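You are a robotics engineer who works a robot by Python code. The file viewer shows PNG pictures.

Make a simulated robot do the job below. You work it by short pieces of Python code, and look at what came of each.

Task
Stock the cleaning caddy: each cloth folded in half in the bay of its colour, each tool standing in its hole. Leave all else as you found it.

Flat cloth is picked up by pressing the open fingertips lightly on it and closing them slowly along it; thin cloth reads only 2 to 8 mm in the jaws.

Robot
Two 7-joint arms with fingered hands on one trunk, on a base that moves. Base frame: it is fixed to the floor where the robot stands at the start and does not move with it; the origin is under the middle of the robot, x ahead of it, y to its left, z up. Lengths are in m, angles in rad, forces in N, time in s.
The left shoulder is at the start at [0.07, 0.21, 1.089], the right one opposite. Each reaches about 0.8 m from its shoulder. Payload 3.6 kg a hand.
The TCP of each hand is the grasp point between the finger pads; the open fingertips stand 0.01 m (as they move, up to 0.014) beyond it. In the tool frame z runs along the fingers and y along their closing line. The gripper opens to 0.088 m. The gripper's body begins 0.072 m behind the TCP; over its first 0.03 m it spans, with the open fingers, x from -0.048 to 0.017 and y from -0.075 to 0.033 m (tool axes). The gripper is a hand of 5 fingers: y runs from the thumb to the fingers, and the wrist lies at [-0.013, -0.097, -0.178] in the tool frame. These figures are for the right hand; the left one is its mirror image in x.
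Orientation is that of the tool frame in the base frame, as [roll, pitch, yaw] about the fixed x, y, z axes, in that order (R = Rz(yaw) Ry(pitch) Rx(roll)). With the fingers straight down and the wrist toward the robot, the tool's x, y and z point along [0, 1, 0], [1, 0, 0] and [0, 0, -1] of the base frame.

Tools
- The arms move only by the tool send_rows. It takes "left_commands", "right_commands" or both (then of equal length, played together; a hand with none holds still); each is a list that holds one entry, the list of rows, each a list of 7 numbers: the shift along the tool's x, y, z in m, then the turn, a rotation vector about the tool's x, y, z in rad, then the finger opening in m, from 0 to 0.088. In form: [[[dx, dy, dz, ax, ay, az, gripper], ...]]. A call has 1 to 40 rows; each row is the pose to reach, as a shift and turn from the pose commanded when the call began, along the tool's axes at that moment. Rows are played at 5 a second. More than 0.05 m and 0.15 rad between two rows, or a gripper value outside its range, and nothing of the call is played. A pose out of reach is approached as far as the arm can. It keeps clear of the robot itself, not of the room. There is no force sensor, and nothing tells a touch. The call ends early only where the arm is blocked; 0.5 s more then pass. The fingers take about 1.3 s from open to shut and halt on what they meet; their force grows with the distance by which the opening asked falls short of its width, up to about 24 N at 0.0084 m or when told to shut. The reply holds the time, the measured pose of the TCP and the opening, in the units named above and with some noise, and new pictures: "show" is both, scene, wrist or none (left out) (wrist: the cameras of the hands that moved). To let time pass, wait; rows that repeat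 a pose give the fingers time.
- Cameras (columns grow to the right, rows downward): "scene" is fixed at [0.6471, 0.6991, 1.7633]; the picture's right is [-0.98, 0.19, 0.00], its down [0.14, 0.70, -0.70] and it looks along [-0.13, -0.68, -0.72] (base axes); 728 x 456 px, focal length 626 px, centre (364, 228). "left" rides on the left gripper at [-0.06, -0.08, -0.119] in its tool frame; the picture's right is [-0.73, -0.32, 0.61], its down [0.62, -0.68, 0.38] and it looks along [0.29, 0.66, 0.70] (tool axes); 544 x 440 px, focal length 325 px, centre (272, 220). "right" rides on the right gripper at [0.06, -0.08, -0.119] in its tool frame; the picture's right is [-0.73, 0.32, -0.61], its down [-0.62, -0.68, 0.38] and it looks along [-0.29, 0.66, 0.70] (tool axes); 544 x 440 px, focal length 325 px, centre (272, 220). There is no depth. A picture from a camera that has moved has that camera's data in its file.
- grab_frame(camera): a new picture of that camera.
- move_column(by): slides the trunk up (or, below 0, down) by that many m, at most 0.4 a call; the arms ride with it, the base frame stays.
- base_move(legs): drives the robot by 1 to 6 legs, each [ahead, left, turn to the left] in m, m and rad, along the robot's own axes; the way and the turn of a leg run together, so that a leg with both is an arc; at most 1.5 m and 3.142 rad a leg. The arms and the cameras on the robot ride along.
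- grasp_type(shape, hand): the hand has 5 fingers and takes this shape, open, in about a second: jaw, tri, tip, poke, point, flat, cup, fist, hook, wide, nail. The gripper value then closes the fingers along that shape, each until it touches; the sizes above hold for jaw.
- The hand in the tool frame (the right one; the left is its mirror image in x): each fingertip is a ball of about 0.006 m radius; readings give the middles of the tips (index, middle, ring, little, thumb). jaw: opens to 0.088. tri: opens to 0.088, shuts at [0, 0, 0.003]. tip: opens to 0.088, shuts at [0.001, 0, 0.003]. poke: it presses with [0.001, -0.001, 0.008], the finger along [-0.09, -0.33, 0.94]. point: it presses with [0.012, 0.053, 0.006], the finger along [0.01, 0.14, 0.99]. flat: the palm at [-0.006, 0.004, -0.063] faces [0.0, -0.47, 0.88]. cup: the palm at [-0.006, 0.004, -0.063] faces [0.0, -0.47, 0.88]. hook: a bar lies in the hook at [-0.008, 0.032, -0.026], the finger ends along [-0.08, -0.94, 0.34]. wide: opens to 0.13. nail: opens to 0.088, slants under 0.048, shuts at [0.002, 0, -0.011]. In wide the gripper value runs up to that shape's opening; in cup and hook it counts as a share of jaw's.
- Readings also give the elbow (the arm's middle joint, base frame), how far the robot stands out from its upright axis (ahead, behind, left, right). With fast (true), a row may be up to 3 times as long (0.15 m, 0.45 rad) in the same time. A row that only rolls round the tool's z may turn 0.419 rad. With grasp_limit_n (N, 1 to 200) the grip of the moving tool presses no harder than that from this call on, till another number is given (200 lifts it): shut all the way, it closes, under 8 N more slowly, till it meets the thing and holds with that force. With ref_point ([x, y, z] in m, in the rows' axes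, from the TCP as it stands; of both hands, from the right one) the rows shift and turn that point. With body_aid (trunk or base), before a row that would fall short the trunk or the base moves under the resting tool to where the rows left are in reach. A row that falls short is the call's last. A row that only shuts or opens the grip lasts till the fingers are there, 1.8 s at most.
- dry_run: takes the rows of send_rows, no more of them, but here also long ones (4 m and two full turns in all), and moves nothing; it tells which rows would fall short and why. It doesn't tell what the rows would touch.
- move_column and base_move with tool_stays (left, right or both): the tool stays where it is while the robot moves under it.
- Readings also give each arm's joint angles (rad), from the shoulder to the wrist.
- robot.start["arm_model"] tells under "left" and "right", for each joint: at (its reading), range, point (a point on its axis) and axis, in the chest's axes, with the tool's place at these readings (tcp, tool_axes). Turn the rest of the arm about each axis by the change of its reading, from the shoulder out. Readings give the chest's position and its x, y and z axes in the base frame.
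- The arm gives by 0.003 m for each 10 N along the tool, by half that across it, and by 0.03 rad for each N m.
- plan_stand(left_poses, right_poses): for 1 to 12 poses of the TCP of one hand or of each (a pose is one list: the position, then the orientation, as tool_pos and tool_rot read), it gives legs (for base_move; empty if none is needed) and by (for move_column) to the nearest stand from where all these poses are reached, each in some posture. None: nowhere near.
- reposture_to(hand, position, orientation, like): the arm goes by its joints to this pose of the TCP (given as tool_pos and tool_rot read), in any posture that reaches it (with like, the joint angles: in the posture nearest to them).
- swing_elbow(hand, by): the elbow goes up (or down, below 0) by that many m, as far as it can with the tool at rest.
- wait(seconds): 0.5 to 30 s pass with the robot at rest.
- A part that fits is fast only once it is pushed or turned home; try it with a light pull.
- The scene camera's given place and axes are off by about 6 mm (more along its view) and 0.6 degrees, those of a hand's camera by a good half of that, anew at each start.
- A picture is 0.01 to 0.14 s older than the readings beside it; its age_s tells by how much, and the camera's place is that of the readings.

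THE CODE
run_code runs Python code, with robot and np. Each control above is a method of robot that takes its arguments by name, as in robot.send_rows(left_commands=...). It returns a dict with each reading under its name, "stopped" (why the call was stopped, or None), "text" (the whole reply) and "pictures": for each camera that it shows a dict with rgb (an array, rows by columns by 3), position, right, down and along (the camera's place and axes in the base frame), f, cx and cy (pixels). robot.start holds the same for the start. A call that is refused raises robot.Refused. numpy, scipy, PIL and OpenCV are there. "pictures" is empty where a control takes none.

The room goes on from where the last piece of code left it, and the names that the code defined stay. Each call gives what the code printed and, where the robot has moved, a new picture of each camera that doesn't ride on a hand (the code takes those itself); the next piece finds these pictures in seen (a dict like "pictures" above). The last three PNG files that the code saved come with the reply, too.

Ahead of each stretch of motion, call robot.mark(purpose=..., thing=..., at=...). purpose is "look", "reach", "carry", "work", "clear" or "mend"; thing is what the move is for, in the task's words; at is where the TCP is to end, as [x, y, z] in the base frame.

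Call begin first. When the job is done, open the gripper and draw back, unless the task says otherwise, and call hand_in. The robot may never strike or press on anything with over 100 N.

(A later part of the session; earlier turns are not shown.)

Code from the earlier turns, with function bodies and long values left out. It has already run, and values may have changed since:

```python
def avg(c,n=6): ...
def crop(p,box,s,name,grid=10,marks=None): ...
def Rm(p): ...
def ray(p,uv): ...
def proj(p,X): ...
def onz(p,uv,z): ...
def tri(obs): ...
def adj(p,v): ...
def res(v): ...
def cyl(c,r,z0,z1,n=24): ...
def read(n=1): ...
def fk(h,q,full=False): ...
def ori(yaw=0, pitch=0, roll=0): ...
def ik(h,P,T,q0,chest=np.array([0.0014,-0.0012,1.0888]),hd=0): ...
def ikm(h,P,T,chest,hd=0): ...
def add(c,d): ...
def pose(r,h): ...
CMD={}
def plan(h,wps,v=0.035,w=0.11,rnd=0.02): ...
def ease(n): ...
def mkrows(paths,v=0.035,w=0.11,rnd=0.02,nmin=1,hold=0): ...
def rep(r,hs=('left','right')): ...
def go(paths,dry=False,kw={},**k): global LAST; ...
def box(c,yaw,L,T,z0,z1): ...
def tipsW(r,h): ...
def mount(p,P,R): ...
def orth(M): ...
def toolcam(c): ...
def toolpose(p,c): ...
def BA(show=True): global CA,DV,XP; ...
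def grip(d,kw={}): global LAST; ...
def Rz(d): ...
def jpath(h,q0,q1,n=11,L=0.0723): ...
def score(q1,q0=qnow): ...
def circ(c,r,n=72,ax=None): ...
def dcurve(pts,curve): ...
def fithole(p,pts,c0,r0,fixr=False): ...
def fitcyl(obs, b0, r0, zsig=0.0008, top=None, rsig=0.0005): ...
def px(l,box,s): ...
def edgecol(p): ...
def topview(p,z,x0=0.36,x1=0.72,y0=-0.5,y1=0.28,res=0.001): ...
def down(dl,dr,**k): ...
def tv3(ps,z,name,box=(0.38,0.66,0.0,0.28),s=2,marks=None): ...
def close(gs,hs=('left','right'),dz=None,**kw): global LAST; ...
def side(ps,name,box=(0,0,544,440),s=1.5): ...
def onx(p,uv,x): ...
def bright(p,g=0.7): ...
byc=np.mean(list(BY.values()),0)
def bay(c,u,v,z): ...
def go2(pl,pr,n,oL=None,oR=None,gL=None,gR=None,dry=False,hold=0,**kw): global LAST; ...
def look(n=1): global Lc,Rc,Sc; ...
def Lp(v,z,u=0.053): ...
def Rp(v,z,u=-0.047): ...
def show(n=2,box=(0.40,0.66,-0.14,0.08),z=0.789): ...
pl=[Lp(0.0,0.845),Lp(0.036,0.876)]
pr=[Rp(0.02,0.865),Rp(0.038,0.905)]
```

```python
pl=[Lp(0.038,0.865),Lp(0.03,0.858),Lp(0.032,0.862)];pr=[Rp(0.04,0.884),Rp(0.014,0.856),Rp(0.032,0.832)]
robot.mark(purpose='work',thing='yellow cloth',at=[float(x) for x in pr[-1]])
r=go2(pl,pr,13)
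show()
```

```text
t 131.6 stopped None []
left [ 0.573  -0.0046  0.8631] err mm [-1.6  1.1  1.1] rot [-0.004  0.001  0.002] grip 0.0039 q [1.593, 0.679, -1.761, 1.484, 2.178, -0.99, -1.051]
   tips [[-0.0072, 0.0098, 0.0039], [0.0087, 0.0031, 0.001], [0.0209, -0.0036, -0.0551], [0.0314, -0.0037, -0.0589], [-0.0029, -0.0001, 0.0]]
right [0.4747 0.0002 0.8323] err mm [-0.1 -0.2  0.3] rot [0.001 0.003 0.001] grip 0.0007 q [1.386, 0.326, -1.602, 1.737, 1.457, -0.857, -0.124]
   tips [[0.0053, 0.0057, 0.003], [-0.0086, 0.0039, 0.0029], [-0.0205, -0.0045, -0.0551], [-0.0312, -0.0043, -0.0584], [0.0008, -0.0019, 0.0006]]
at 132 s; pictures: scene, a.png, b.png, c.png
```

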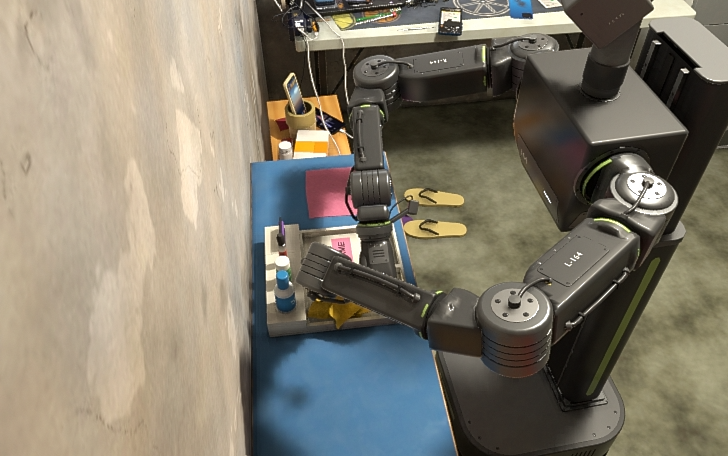

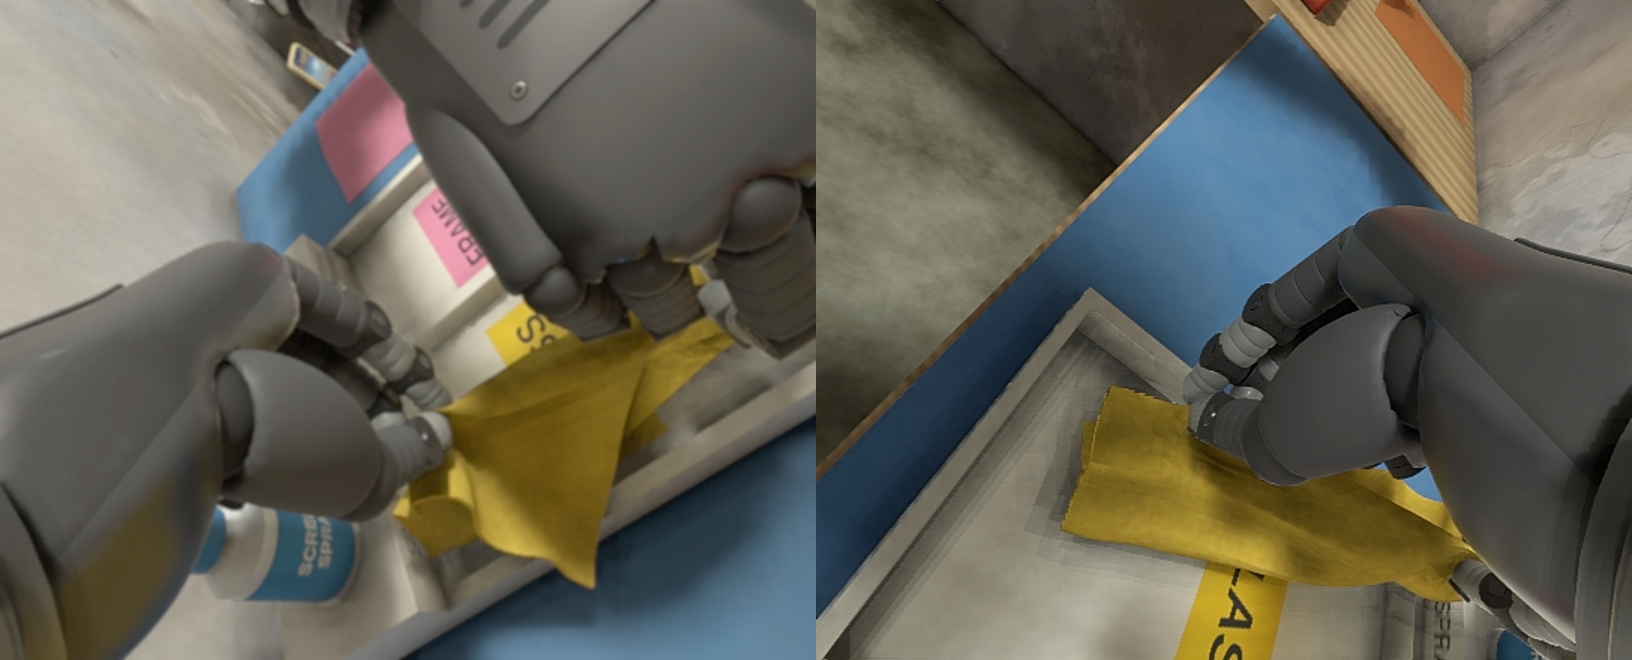

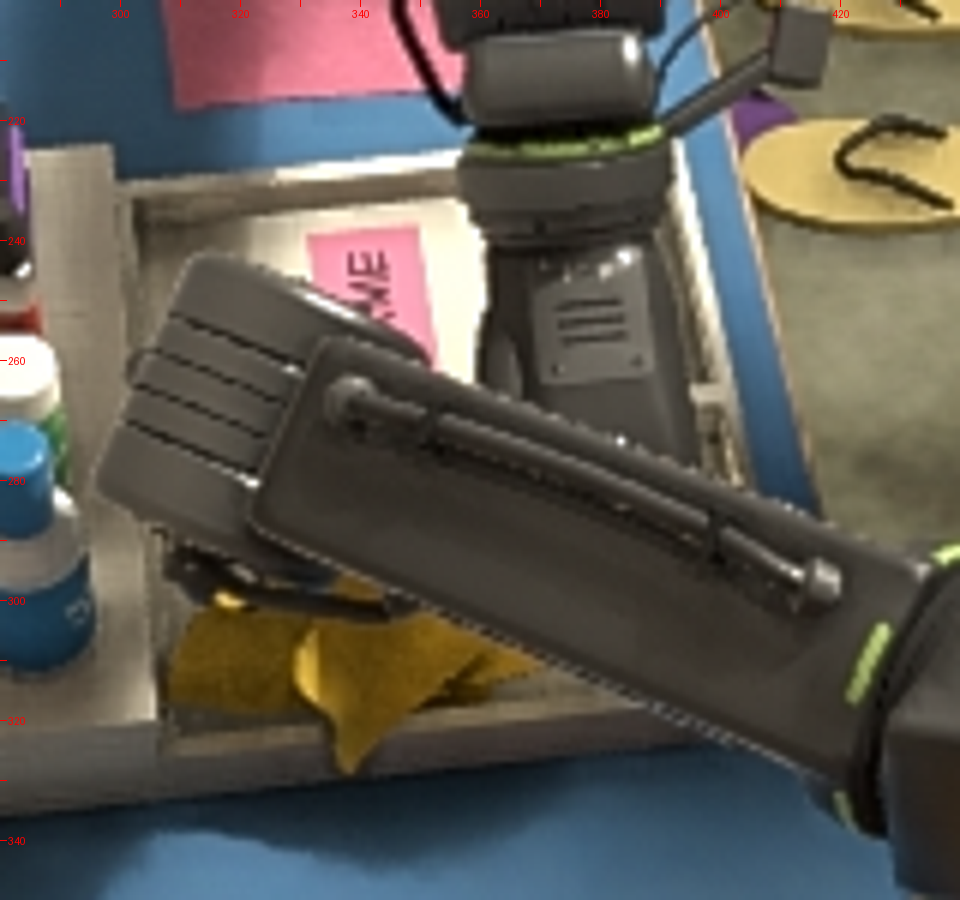

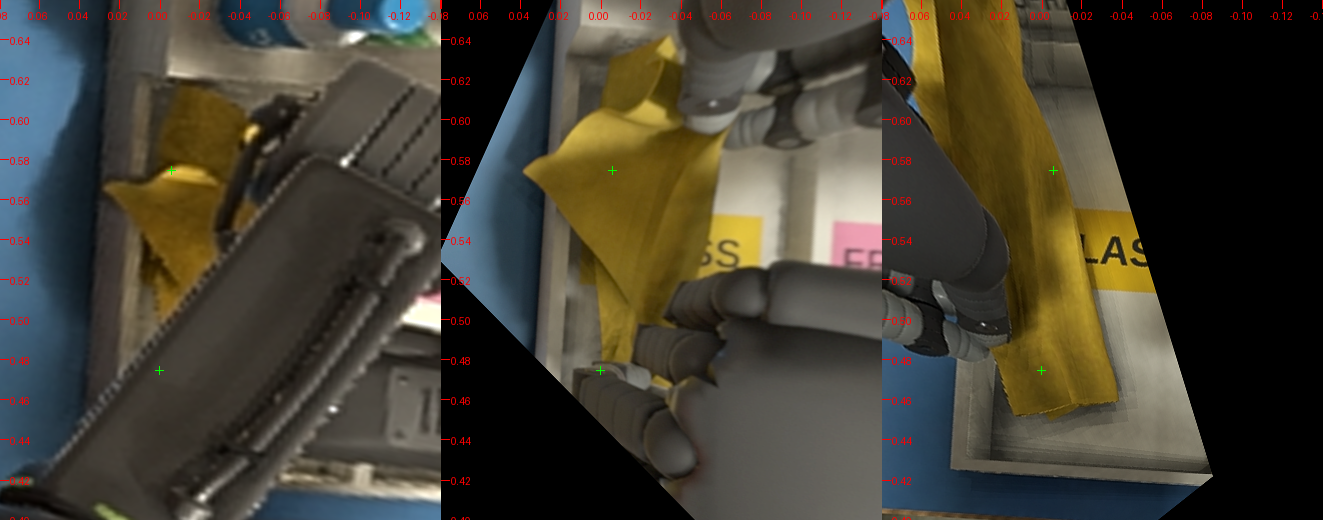

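```python
pl=[Lp(0.04,0.862,0.049)];pr=[Rp(0.04,0.846,-0.051),Rp(0.05,0.843,-0.053)];pl=[Lp(0.036,0.863,0.051)]+pl
robot.mark(purpose='work',thing='yellow cloth',at=[float(x) for x in pr[-1]])
r=go2(pl,pr,6)
look(2);crop(bright(Lc),(240,160,544,420),4,'a.png',20);crop(bright(Rc,0.85),(120,180,460,420),4,'b.png',20);crop(Sc,(290,260,430,350),8,'c.png')
```

```text
t 134.2 stopped None []
left [0.5698 0.0013 0.8642] err mm [-1.3 -1.3  2.2] rot [-0.004  0.001  0.002] grip 0.0039 q [1.592, 0.702, -1.758, 1.503, 2.173, -0.993, -1.052]
   tips [[-0.0072, 0.0098, 0.0039], [0.0087, 0.0031, 0.001], [0.0209, -0.0036, -0.0551], [0.0314, -0.0037, -0.0589], [-0.0029, -0.0001, 0.0]]
right [0.469  0.0199 0.8433] err mm [-0.9  1.1  0.3] rot [0.001 0.003 0.001] grip 0.0007 q [1.401, 0.272, -1.588, 1.716, 1.45, -0.876, -0.086]
   tips [[0.0053, 0.0057, 0.003], [-0.0086, 0.0039, 0.0029], [-0.0205, -0.0045, -0.0551], [-0.0312, -0.0043, -0.0584], [0.0008, -0.0019, 0.0006]]
at 134 s; pictures: scene, a.png, b.png, c.png
```

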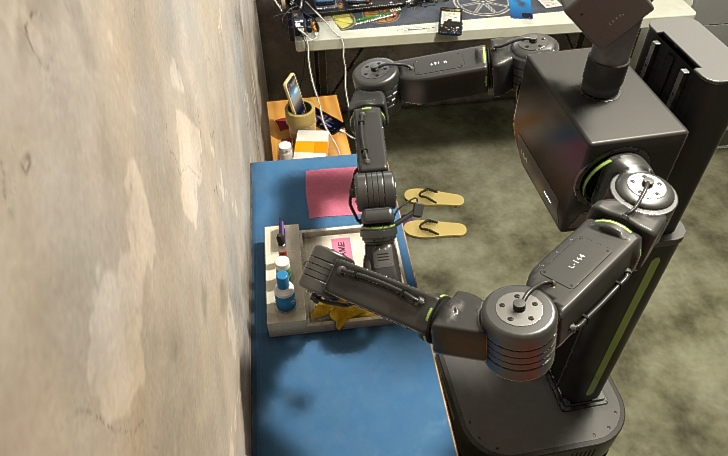

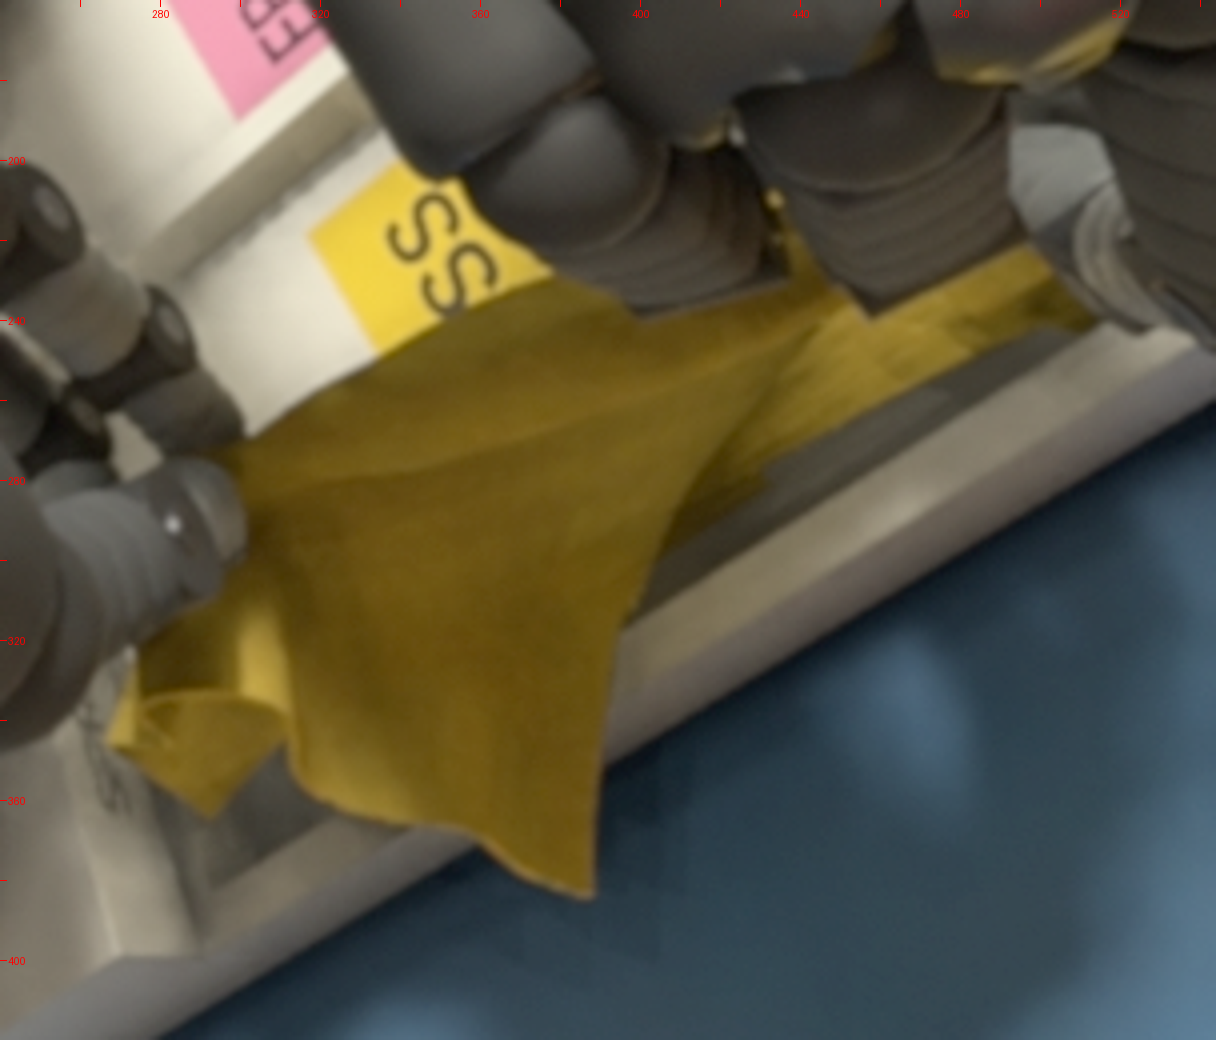

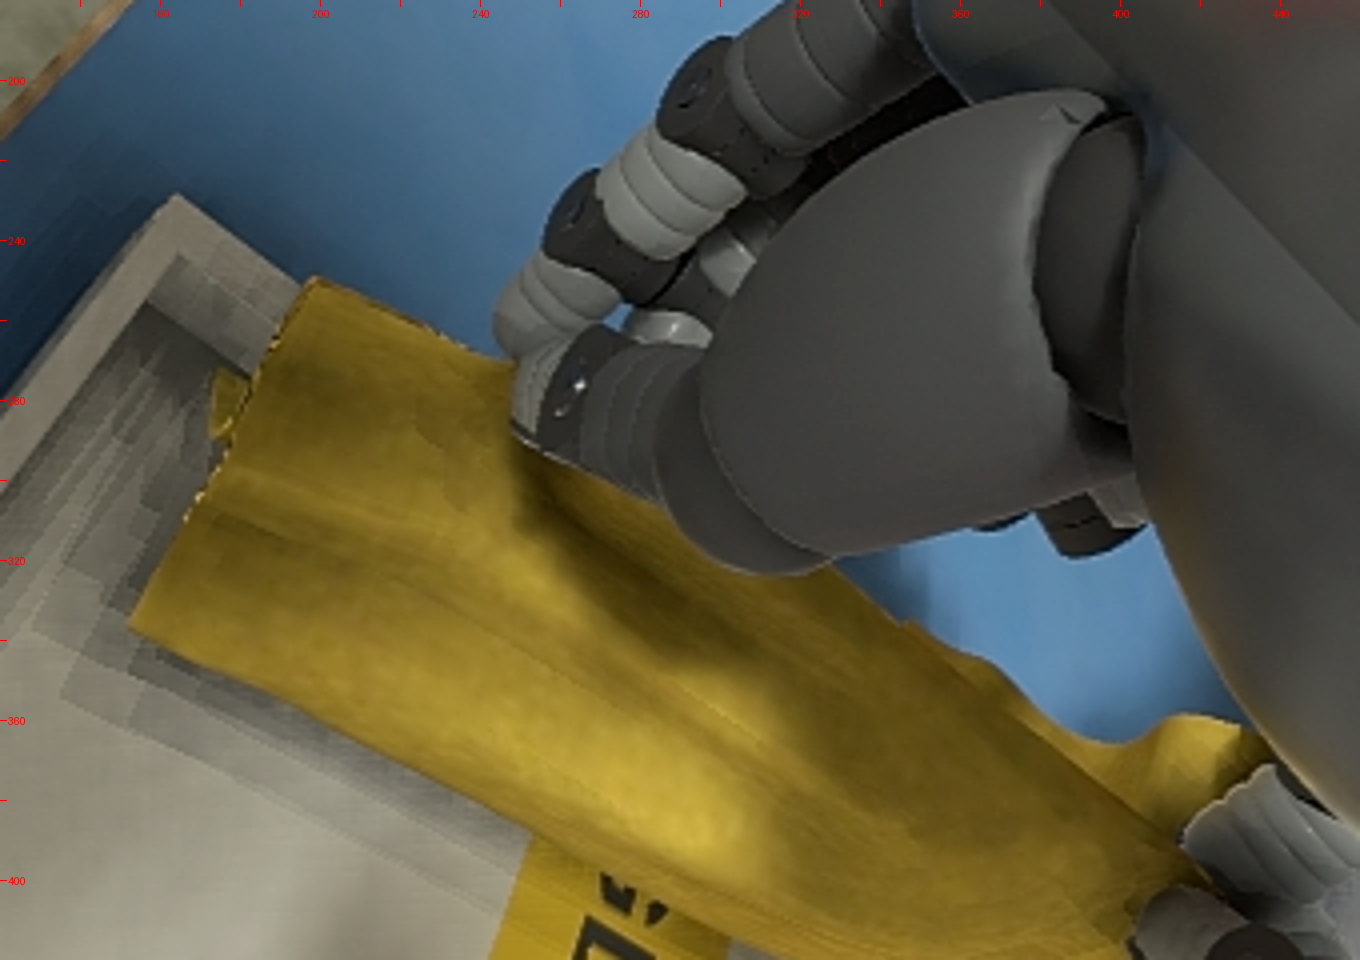

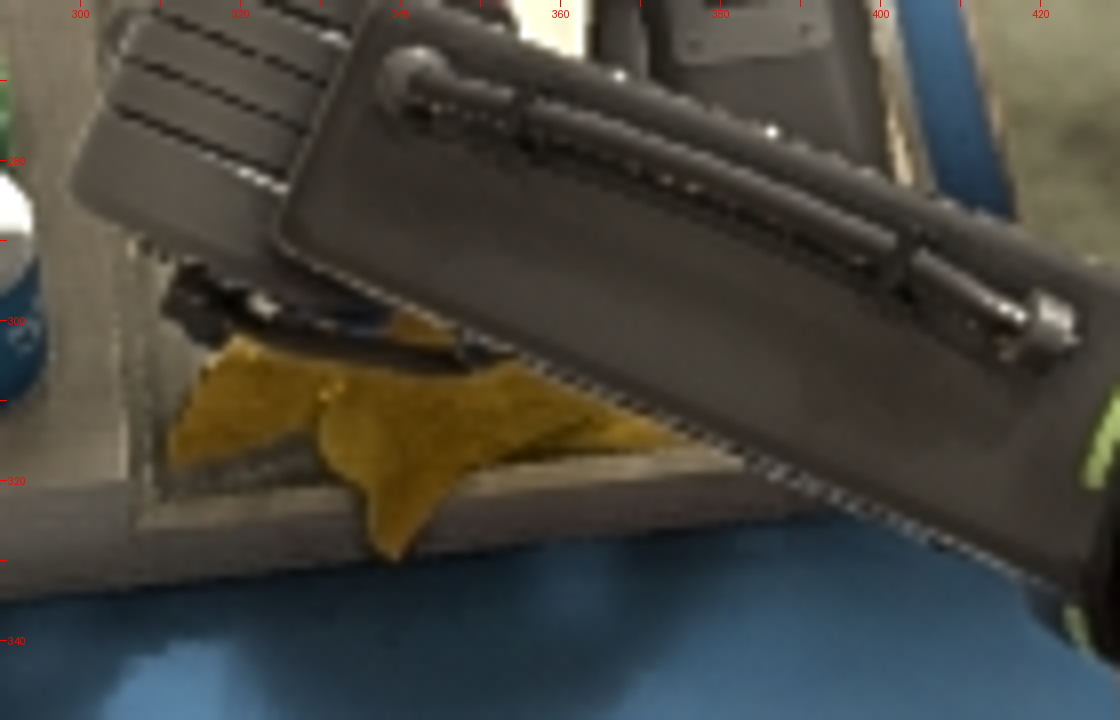

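```python
import inspect
show(2)
```

```text
at 134 s; pictures: a.png, b.png, c.png
```

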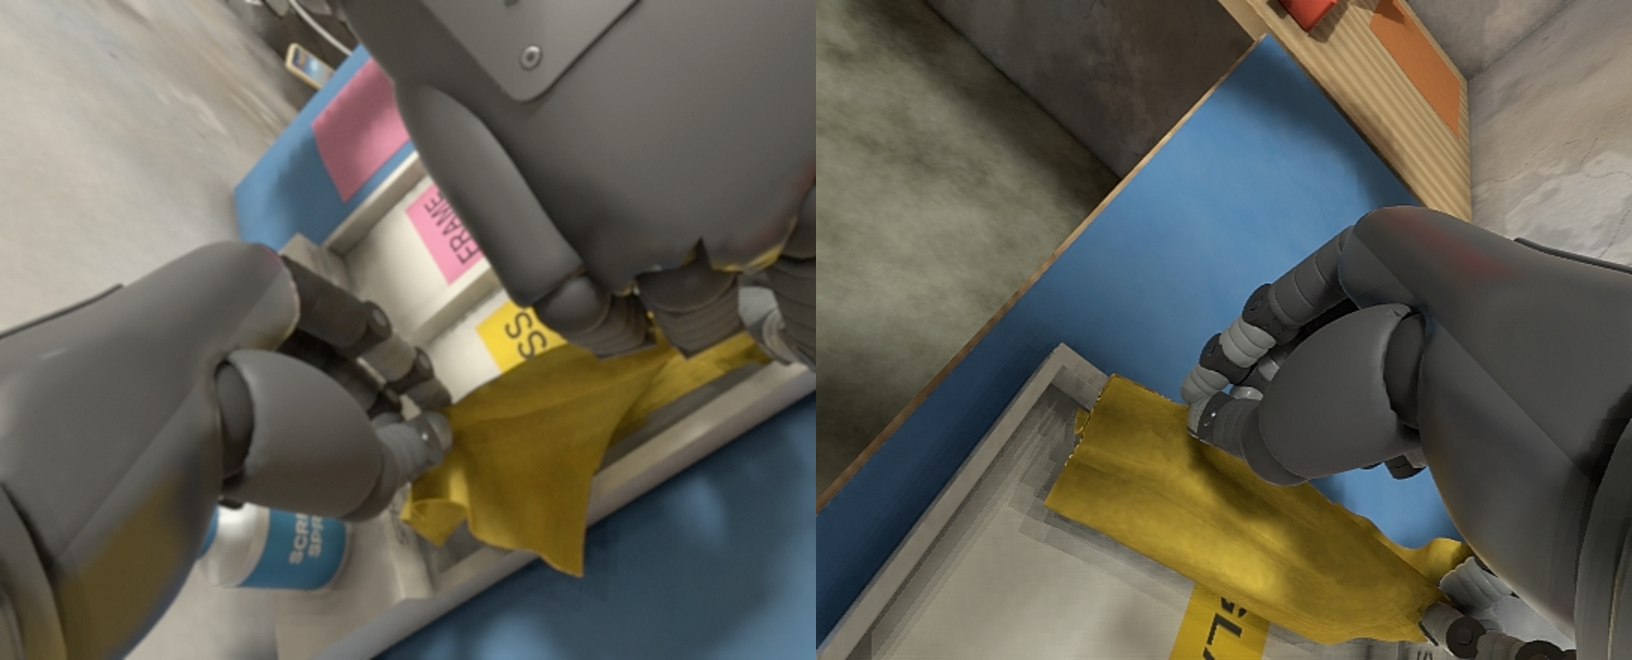

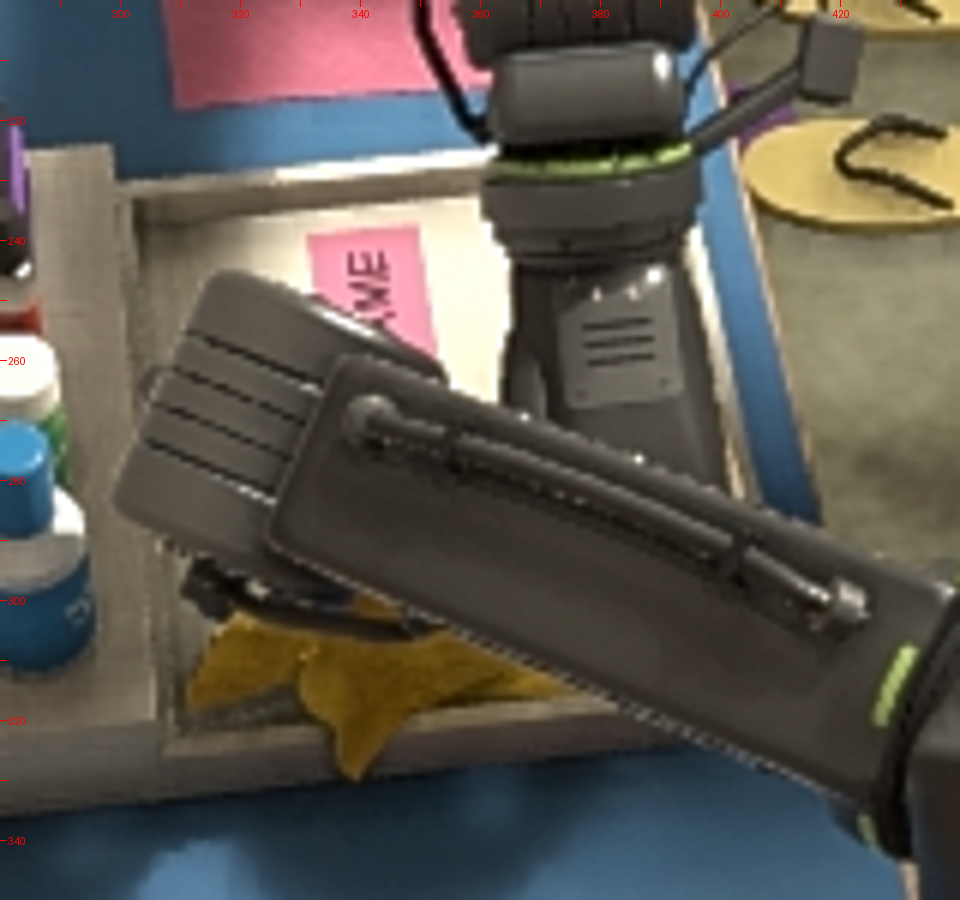

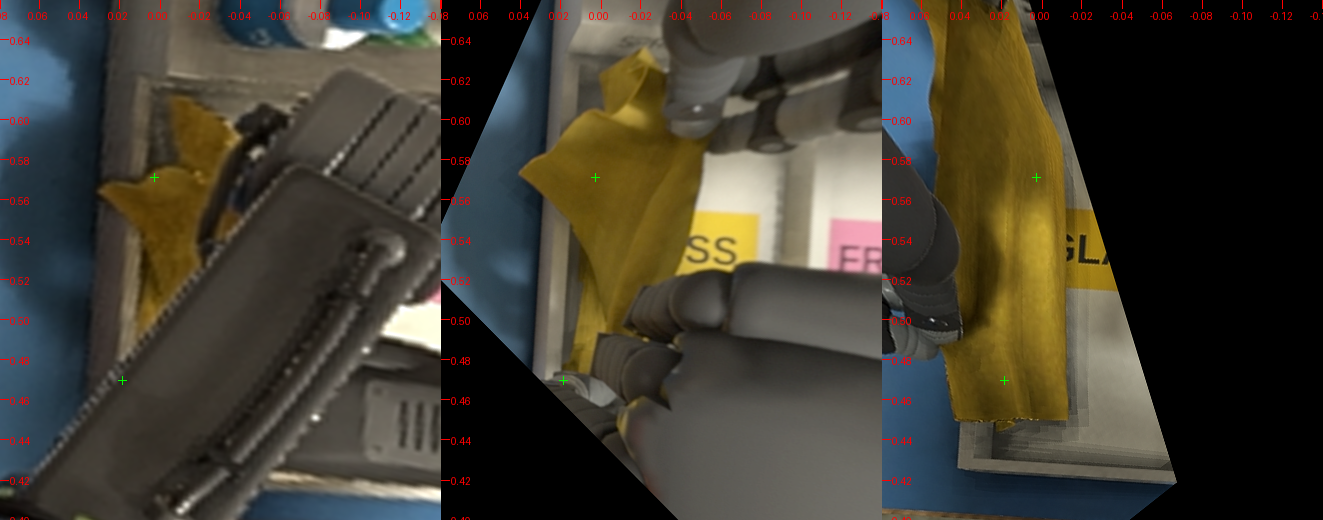

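```python
robot.mark(purpose='carry',thing='yellow cloth',at=[float(x) for x in Lp(0.0,0.83)])
go2([Lp(0.0,0.83)],[Rp(0.01,0.82)],7)
show(2)
```

```text
t 136.1 stopped None []
left [ 0.5705 -0.037   0.8327] err mm [-2.2  0.6  2.7] rot [-0.004  0.001  0.002] grip 0.0039 q [1.546, 0.595, -1.791, 1.459, 2.147, -0.904, -1.025]
   tips [[-0.0072, 0.0098, 0.0039], [0.0087, 0.0031, 0.001], [0.0209, -0.0036, -0.0551], [0.0314, -0.0037, -0.0589], [-0.0029, -0.0001, 0.0]]
right [ 0.4727 -0.0214  0.8194] err mm [-0.8  0.1 -0.6] rot [0.003 0.003 0.001] grip 0.0007 q [1.353, 0.391, -1.602, 1.775, 1.443, -0.846, -0.159]
   tips [[0.0053, 0.0057, 0.003], [-0.0086, 0.0039, 0.0029], [-0.0205, -0.0045, -0.0551], [-0.0312, -0.0043, -0.0584], [0.0008, -0.0019, 0.0006]]
at 136 s; pictures: scene, a.png, b.png, c.png
```

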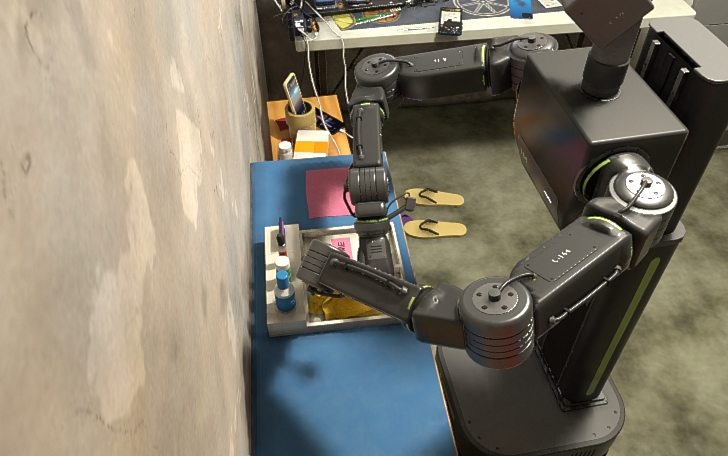

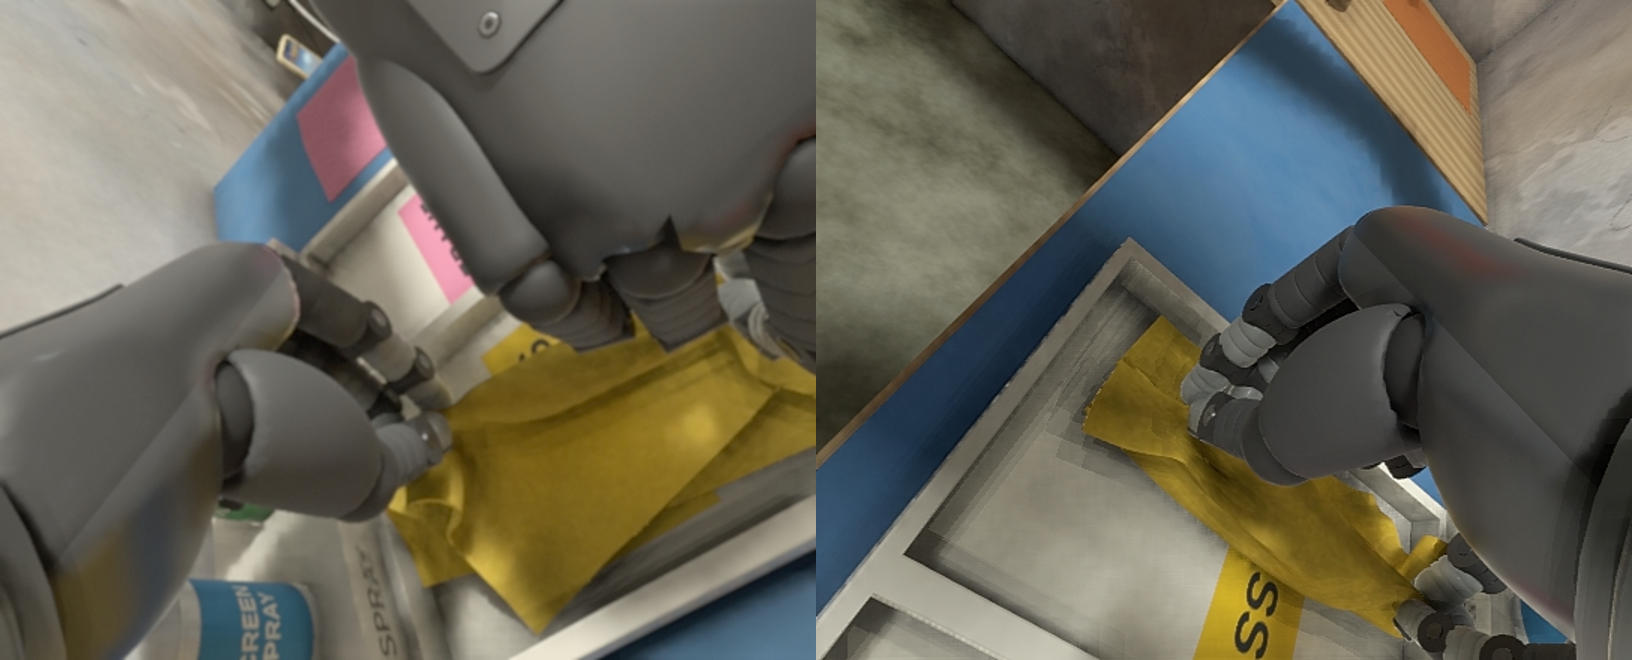

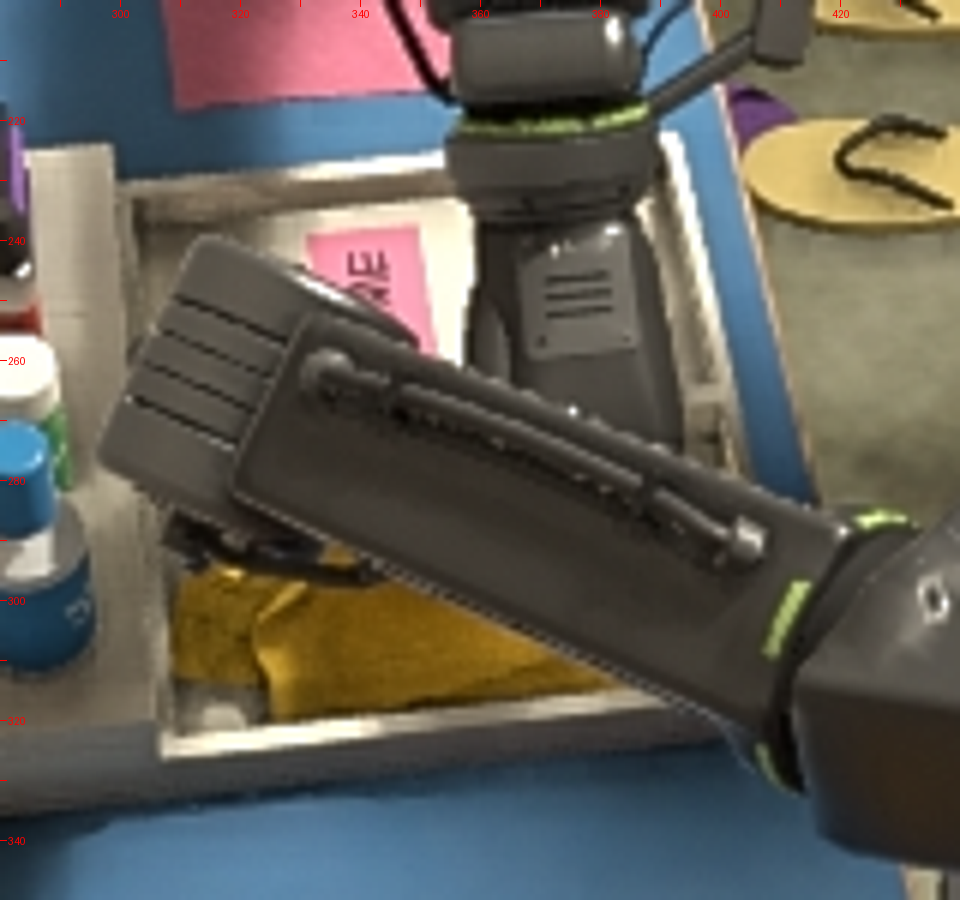

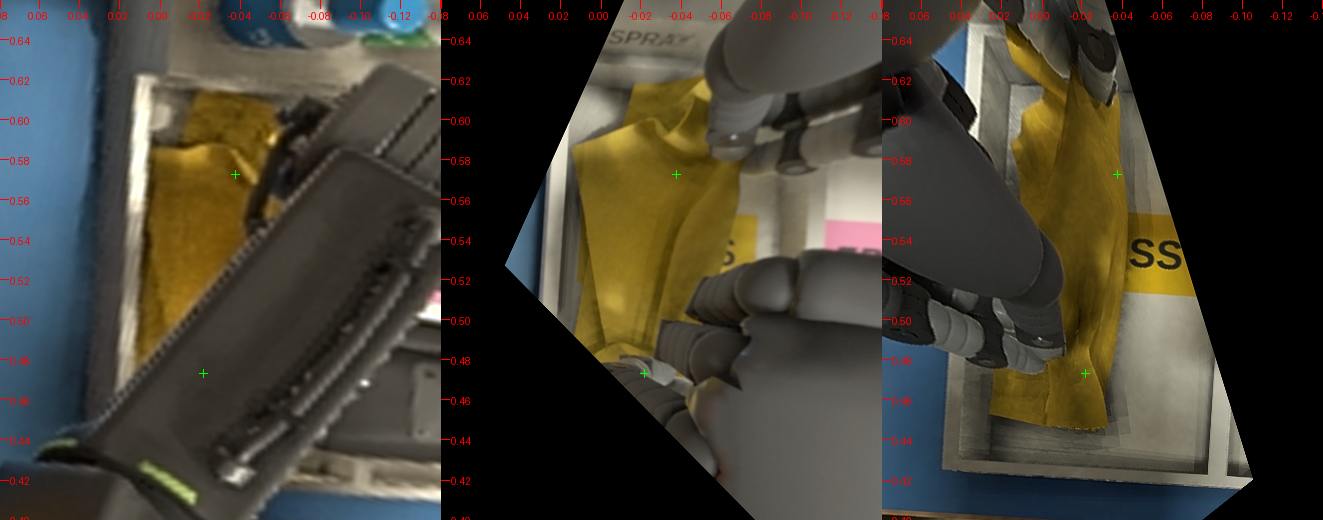

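```python
look(3)
crop(bright(Rc,0.85),(150,180,450,440),4,'a.png',grid=20)
crop(bright(Lc),(240,180,544,440),4,'b.png',grid=20)
print(Rc['position'],Lc['position'])
```

```text
[ 0.4102 -0.0991  0.9382] [0.5153 0.0436 0.952 ]
at 136 s; pictures: a.png, b.png
```

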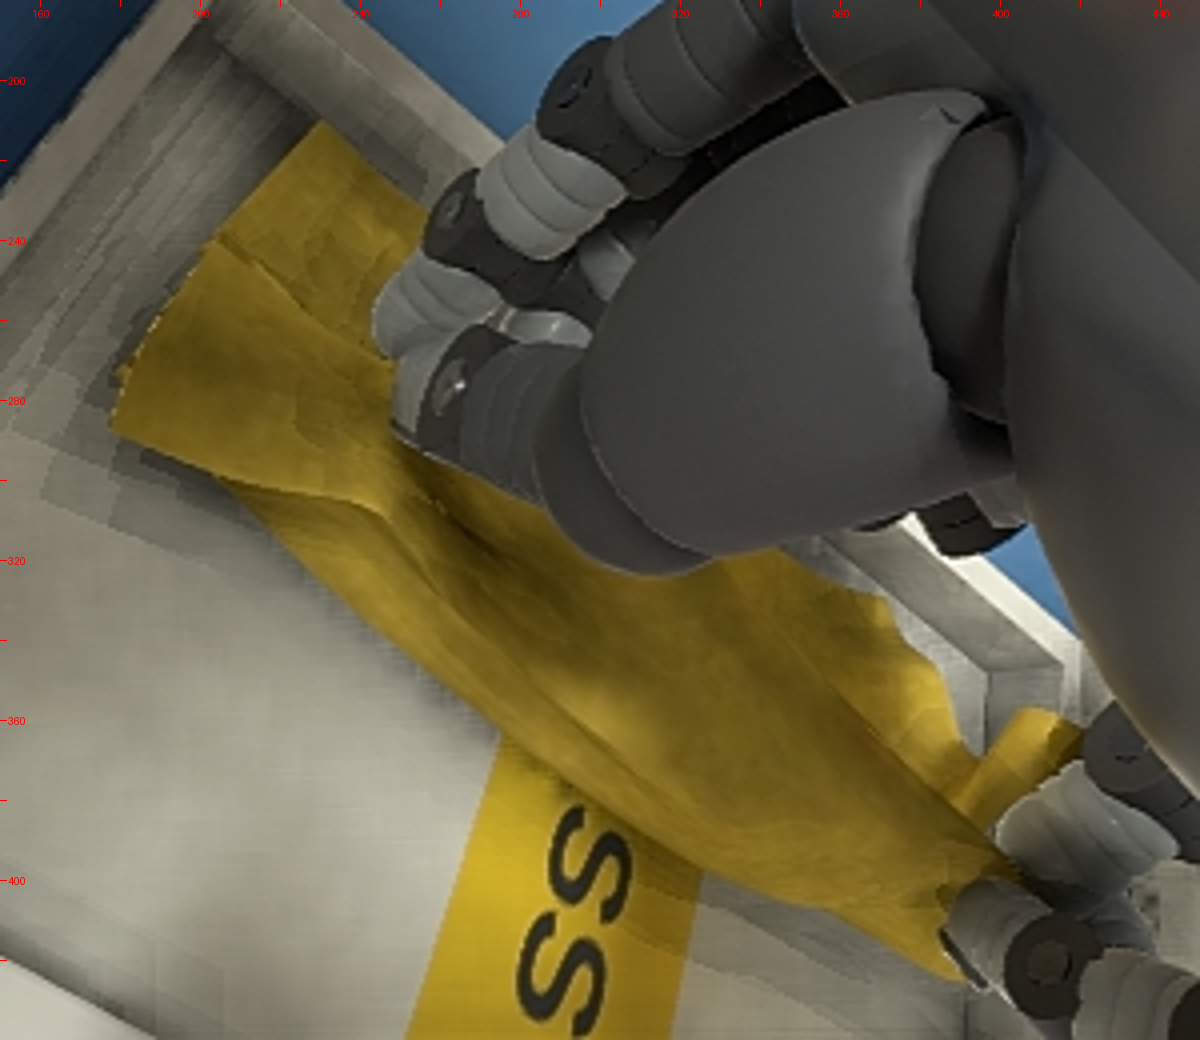

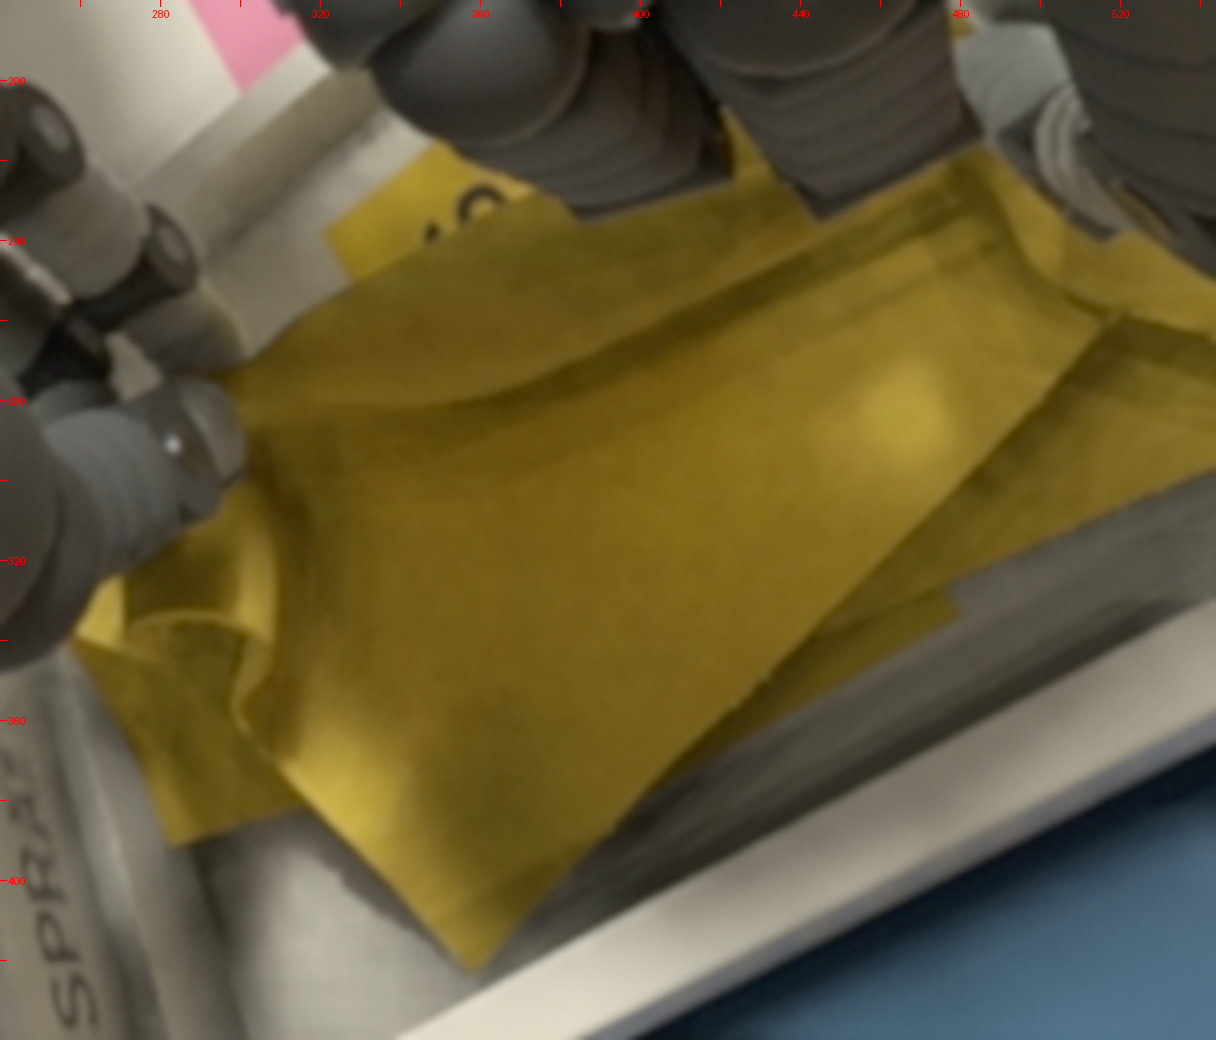

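```python
robot.mark(purpose='carry',thing='yellow cloth',at=[float(x) for x in Lp(-0.032,0.815)])
go2([Lp(-0.032,0.815)],[Rp(-0.043,0.818)],7)
show(3)
crop(bright(Rc,0.85),(150,160,450,440),4,'b.png',grid=20)
```

```text
t 138.6 stopped None []
left [ 0.5699 -0.0702  0.8154] err mm [-0.8 -0.7  0.4] rot [-0.004  0.001  0.002] grip 0.0039 q [1.513, 0.515, -1.791, 1.424, 2.115, -0.86, -0.983]
   tips [[-0.0072, 0.0098, 0.0039], [0.0087, 0.0031, 0.001], [0.0209, -0.0036, -0.0551], [0.0314, -0.0037, -0.0589], [-0.0029, -0.0001, 0.0]]
right [ 0.4712 -0.0749  0.8191] err mm [ 1.  -0.5  1.1] rot [0.003 0.003 0.001] grip 0.0007 q [1.36, 0.557, -1.616, 1.878, 1.497, -0.833, -0.241]
   tips [[0.0053, 0.0057, 0.003], [-0.0086, 0.0039, 0.0029], [-0.0205, -0.0045, -0.0551], [-0.0312, -0.0043, -0.0584], [0.0008, -0.0019, 0.0006]]
at 139 s; pictures: scene, a.png, c.png, b.png
```

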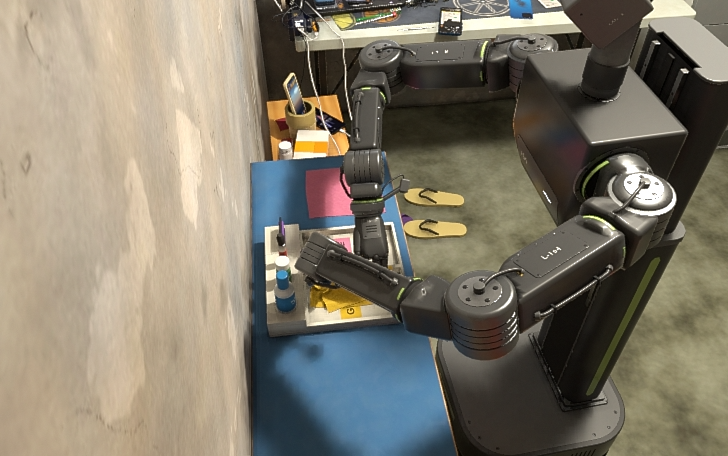

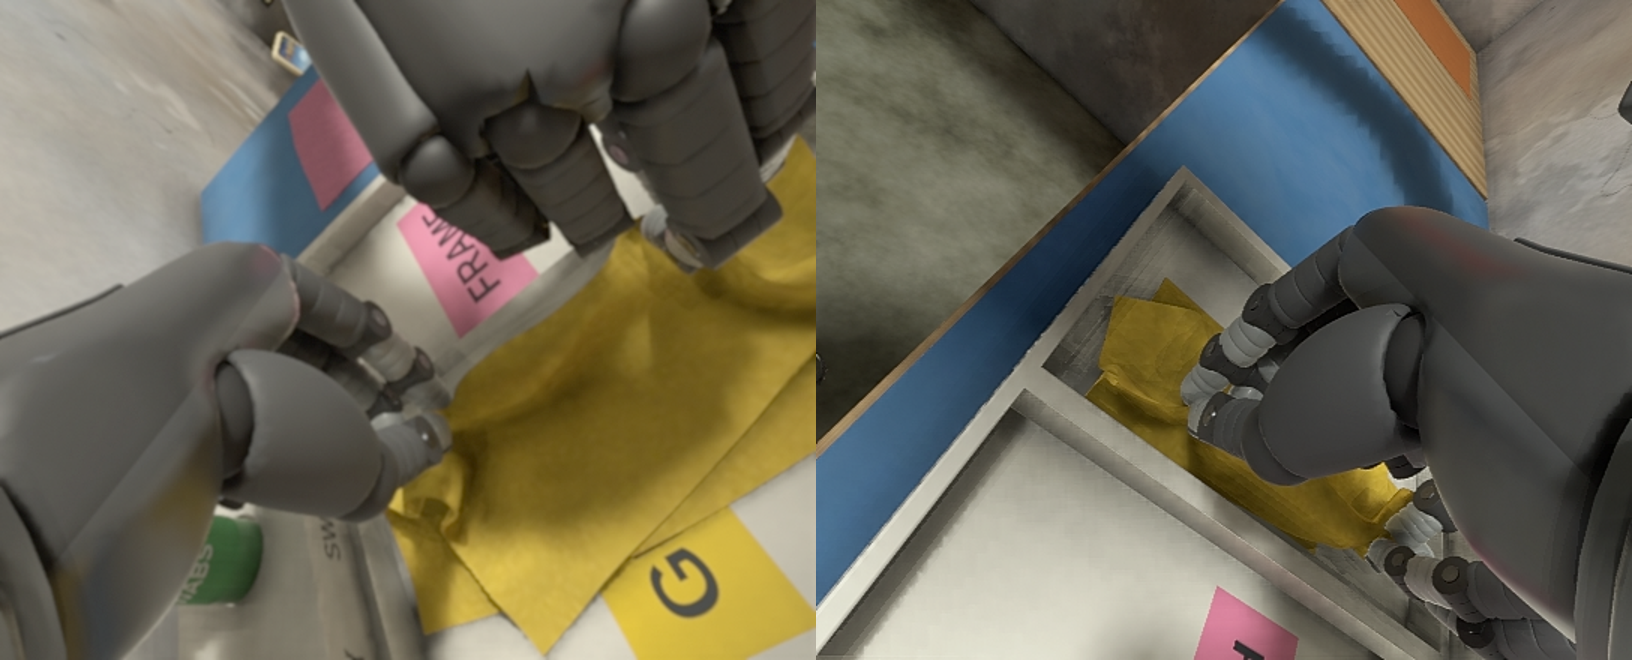

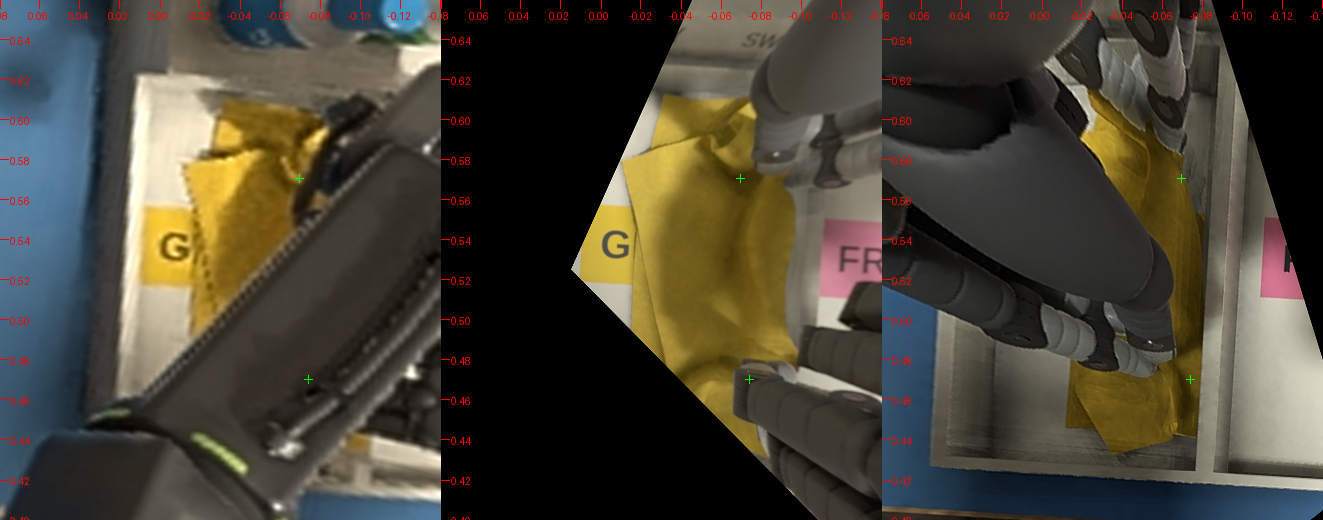

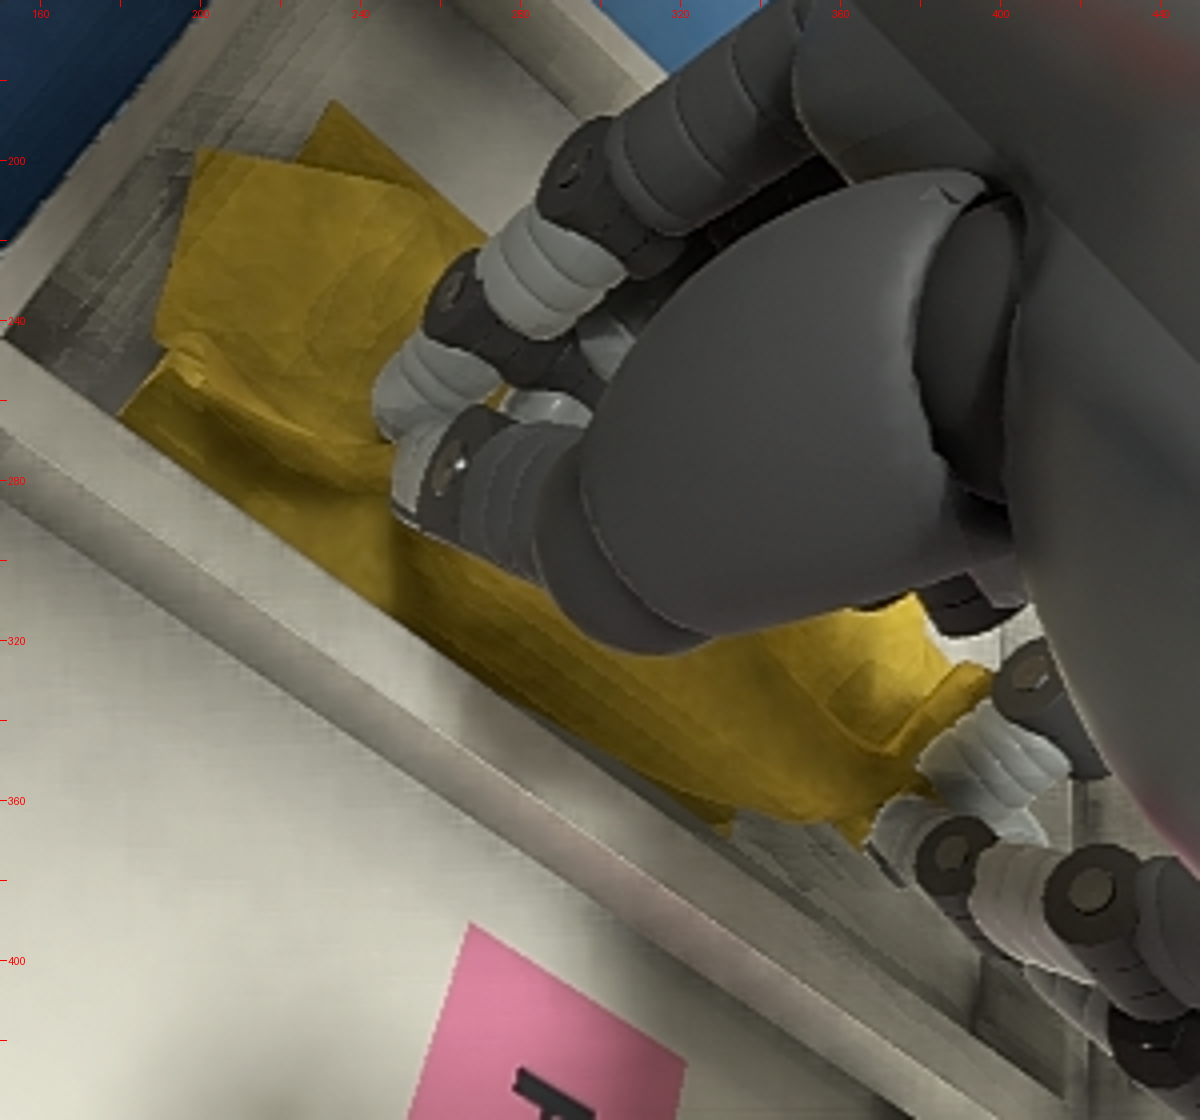

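```python
robot.mark(purpose='carry',thing='yellow cloth',at=[float(x) for x in Lp(-0.024,0.802)])
go2([Lp(-0.025,0.802,0.055)],[Rp(-0.022,0.802,-0.046)],7)
show(3)
crop(bright(Rc,0.85),(130,130,450,440),3,'b.png',grid=20)
```

```text
t 140.2 stopped None []
left [ 0.572  -0.063   0.8035] err mm [-1.1 -0.3  1.5] rot [-0.004  0.001  0.002] grip 0.0039 q [1.485, 0.524, -1.785, 1.408, 2.11, -0.86, -1.012]
   tips [[-0.0072, 0.0098, 0.0039], [0.0087, 0.0031, 0.001], [0.0209, -0.0036, -0.0551], [0.0314, -0.0037, -0.0589], [-0.0029, -0.0001, 0.0]]
right [ 0.473  -0.0526  0.8019] err mm [ 0.5  0.9 -0.1] rot [0.003 0.003 0.001] grip 0.0007 q [1.332, 0.487, -1.63, 1.822, 1.452, -0.813, -0.216]
   tips [[0.0053, 0.0057, 0.003], [-0.0086, 0.0039, 0.0029], [-0.0205, -0.0045, -0.0551], [-0.0312, -0.0043, -0.0584], [0.0008, -0.0019, 0.0006]]
at 140 s; pictures: scene, a.png, c.png, b.png
```

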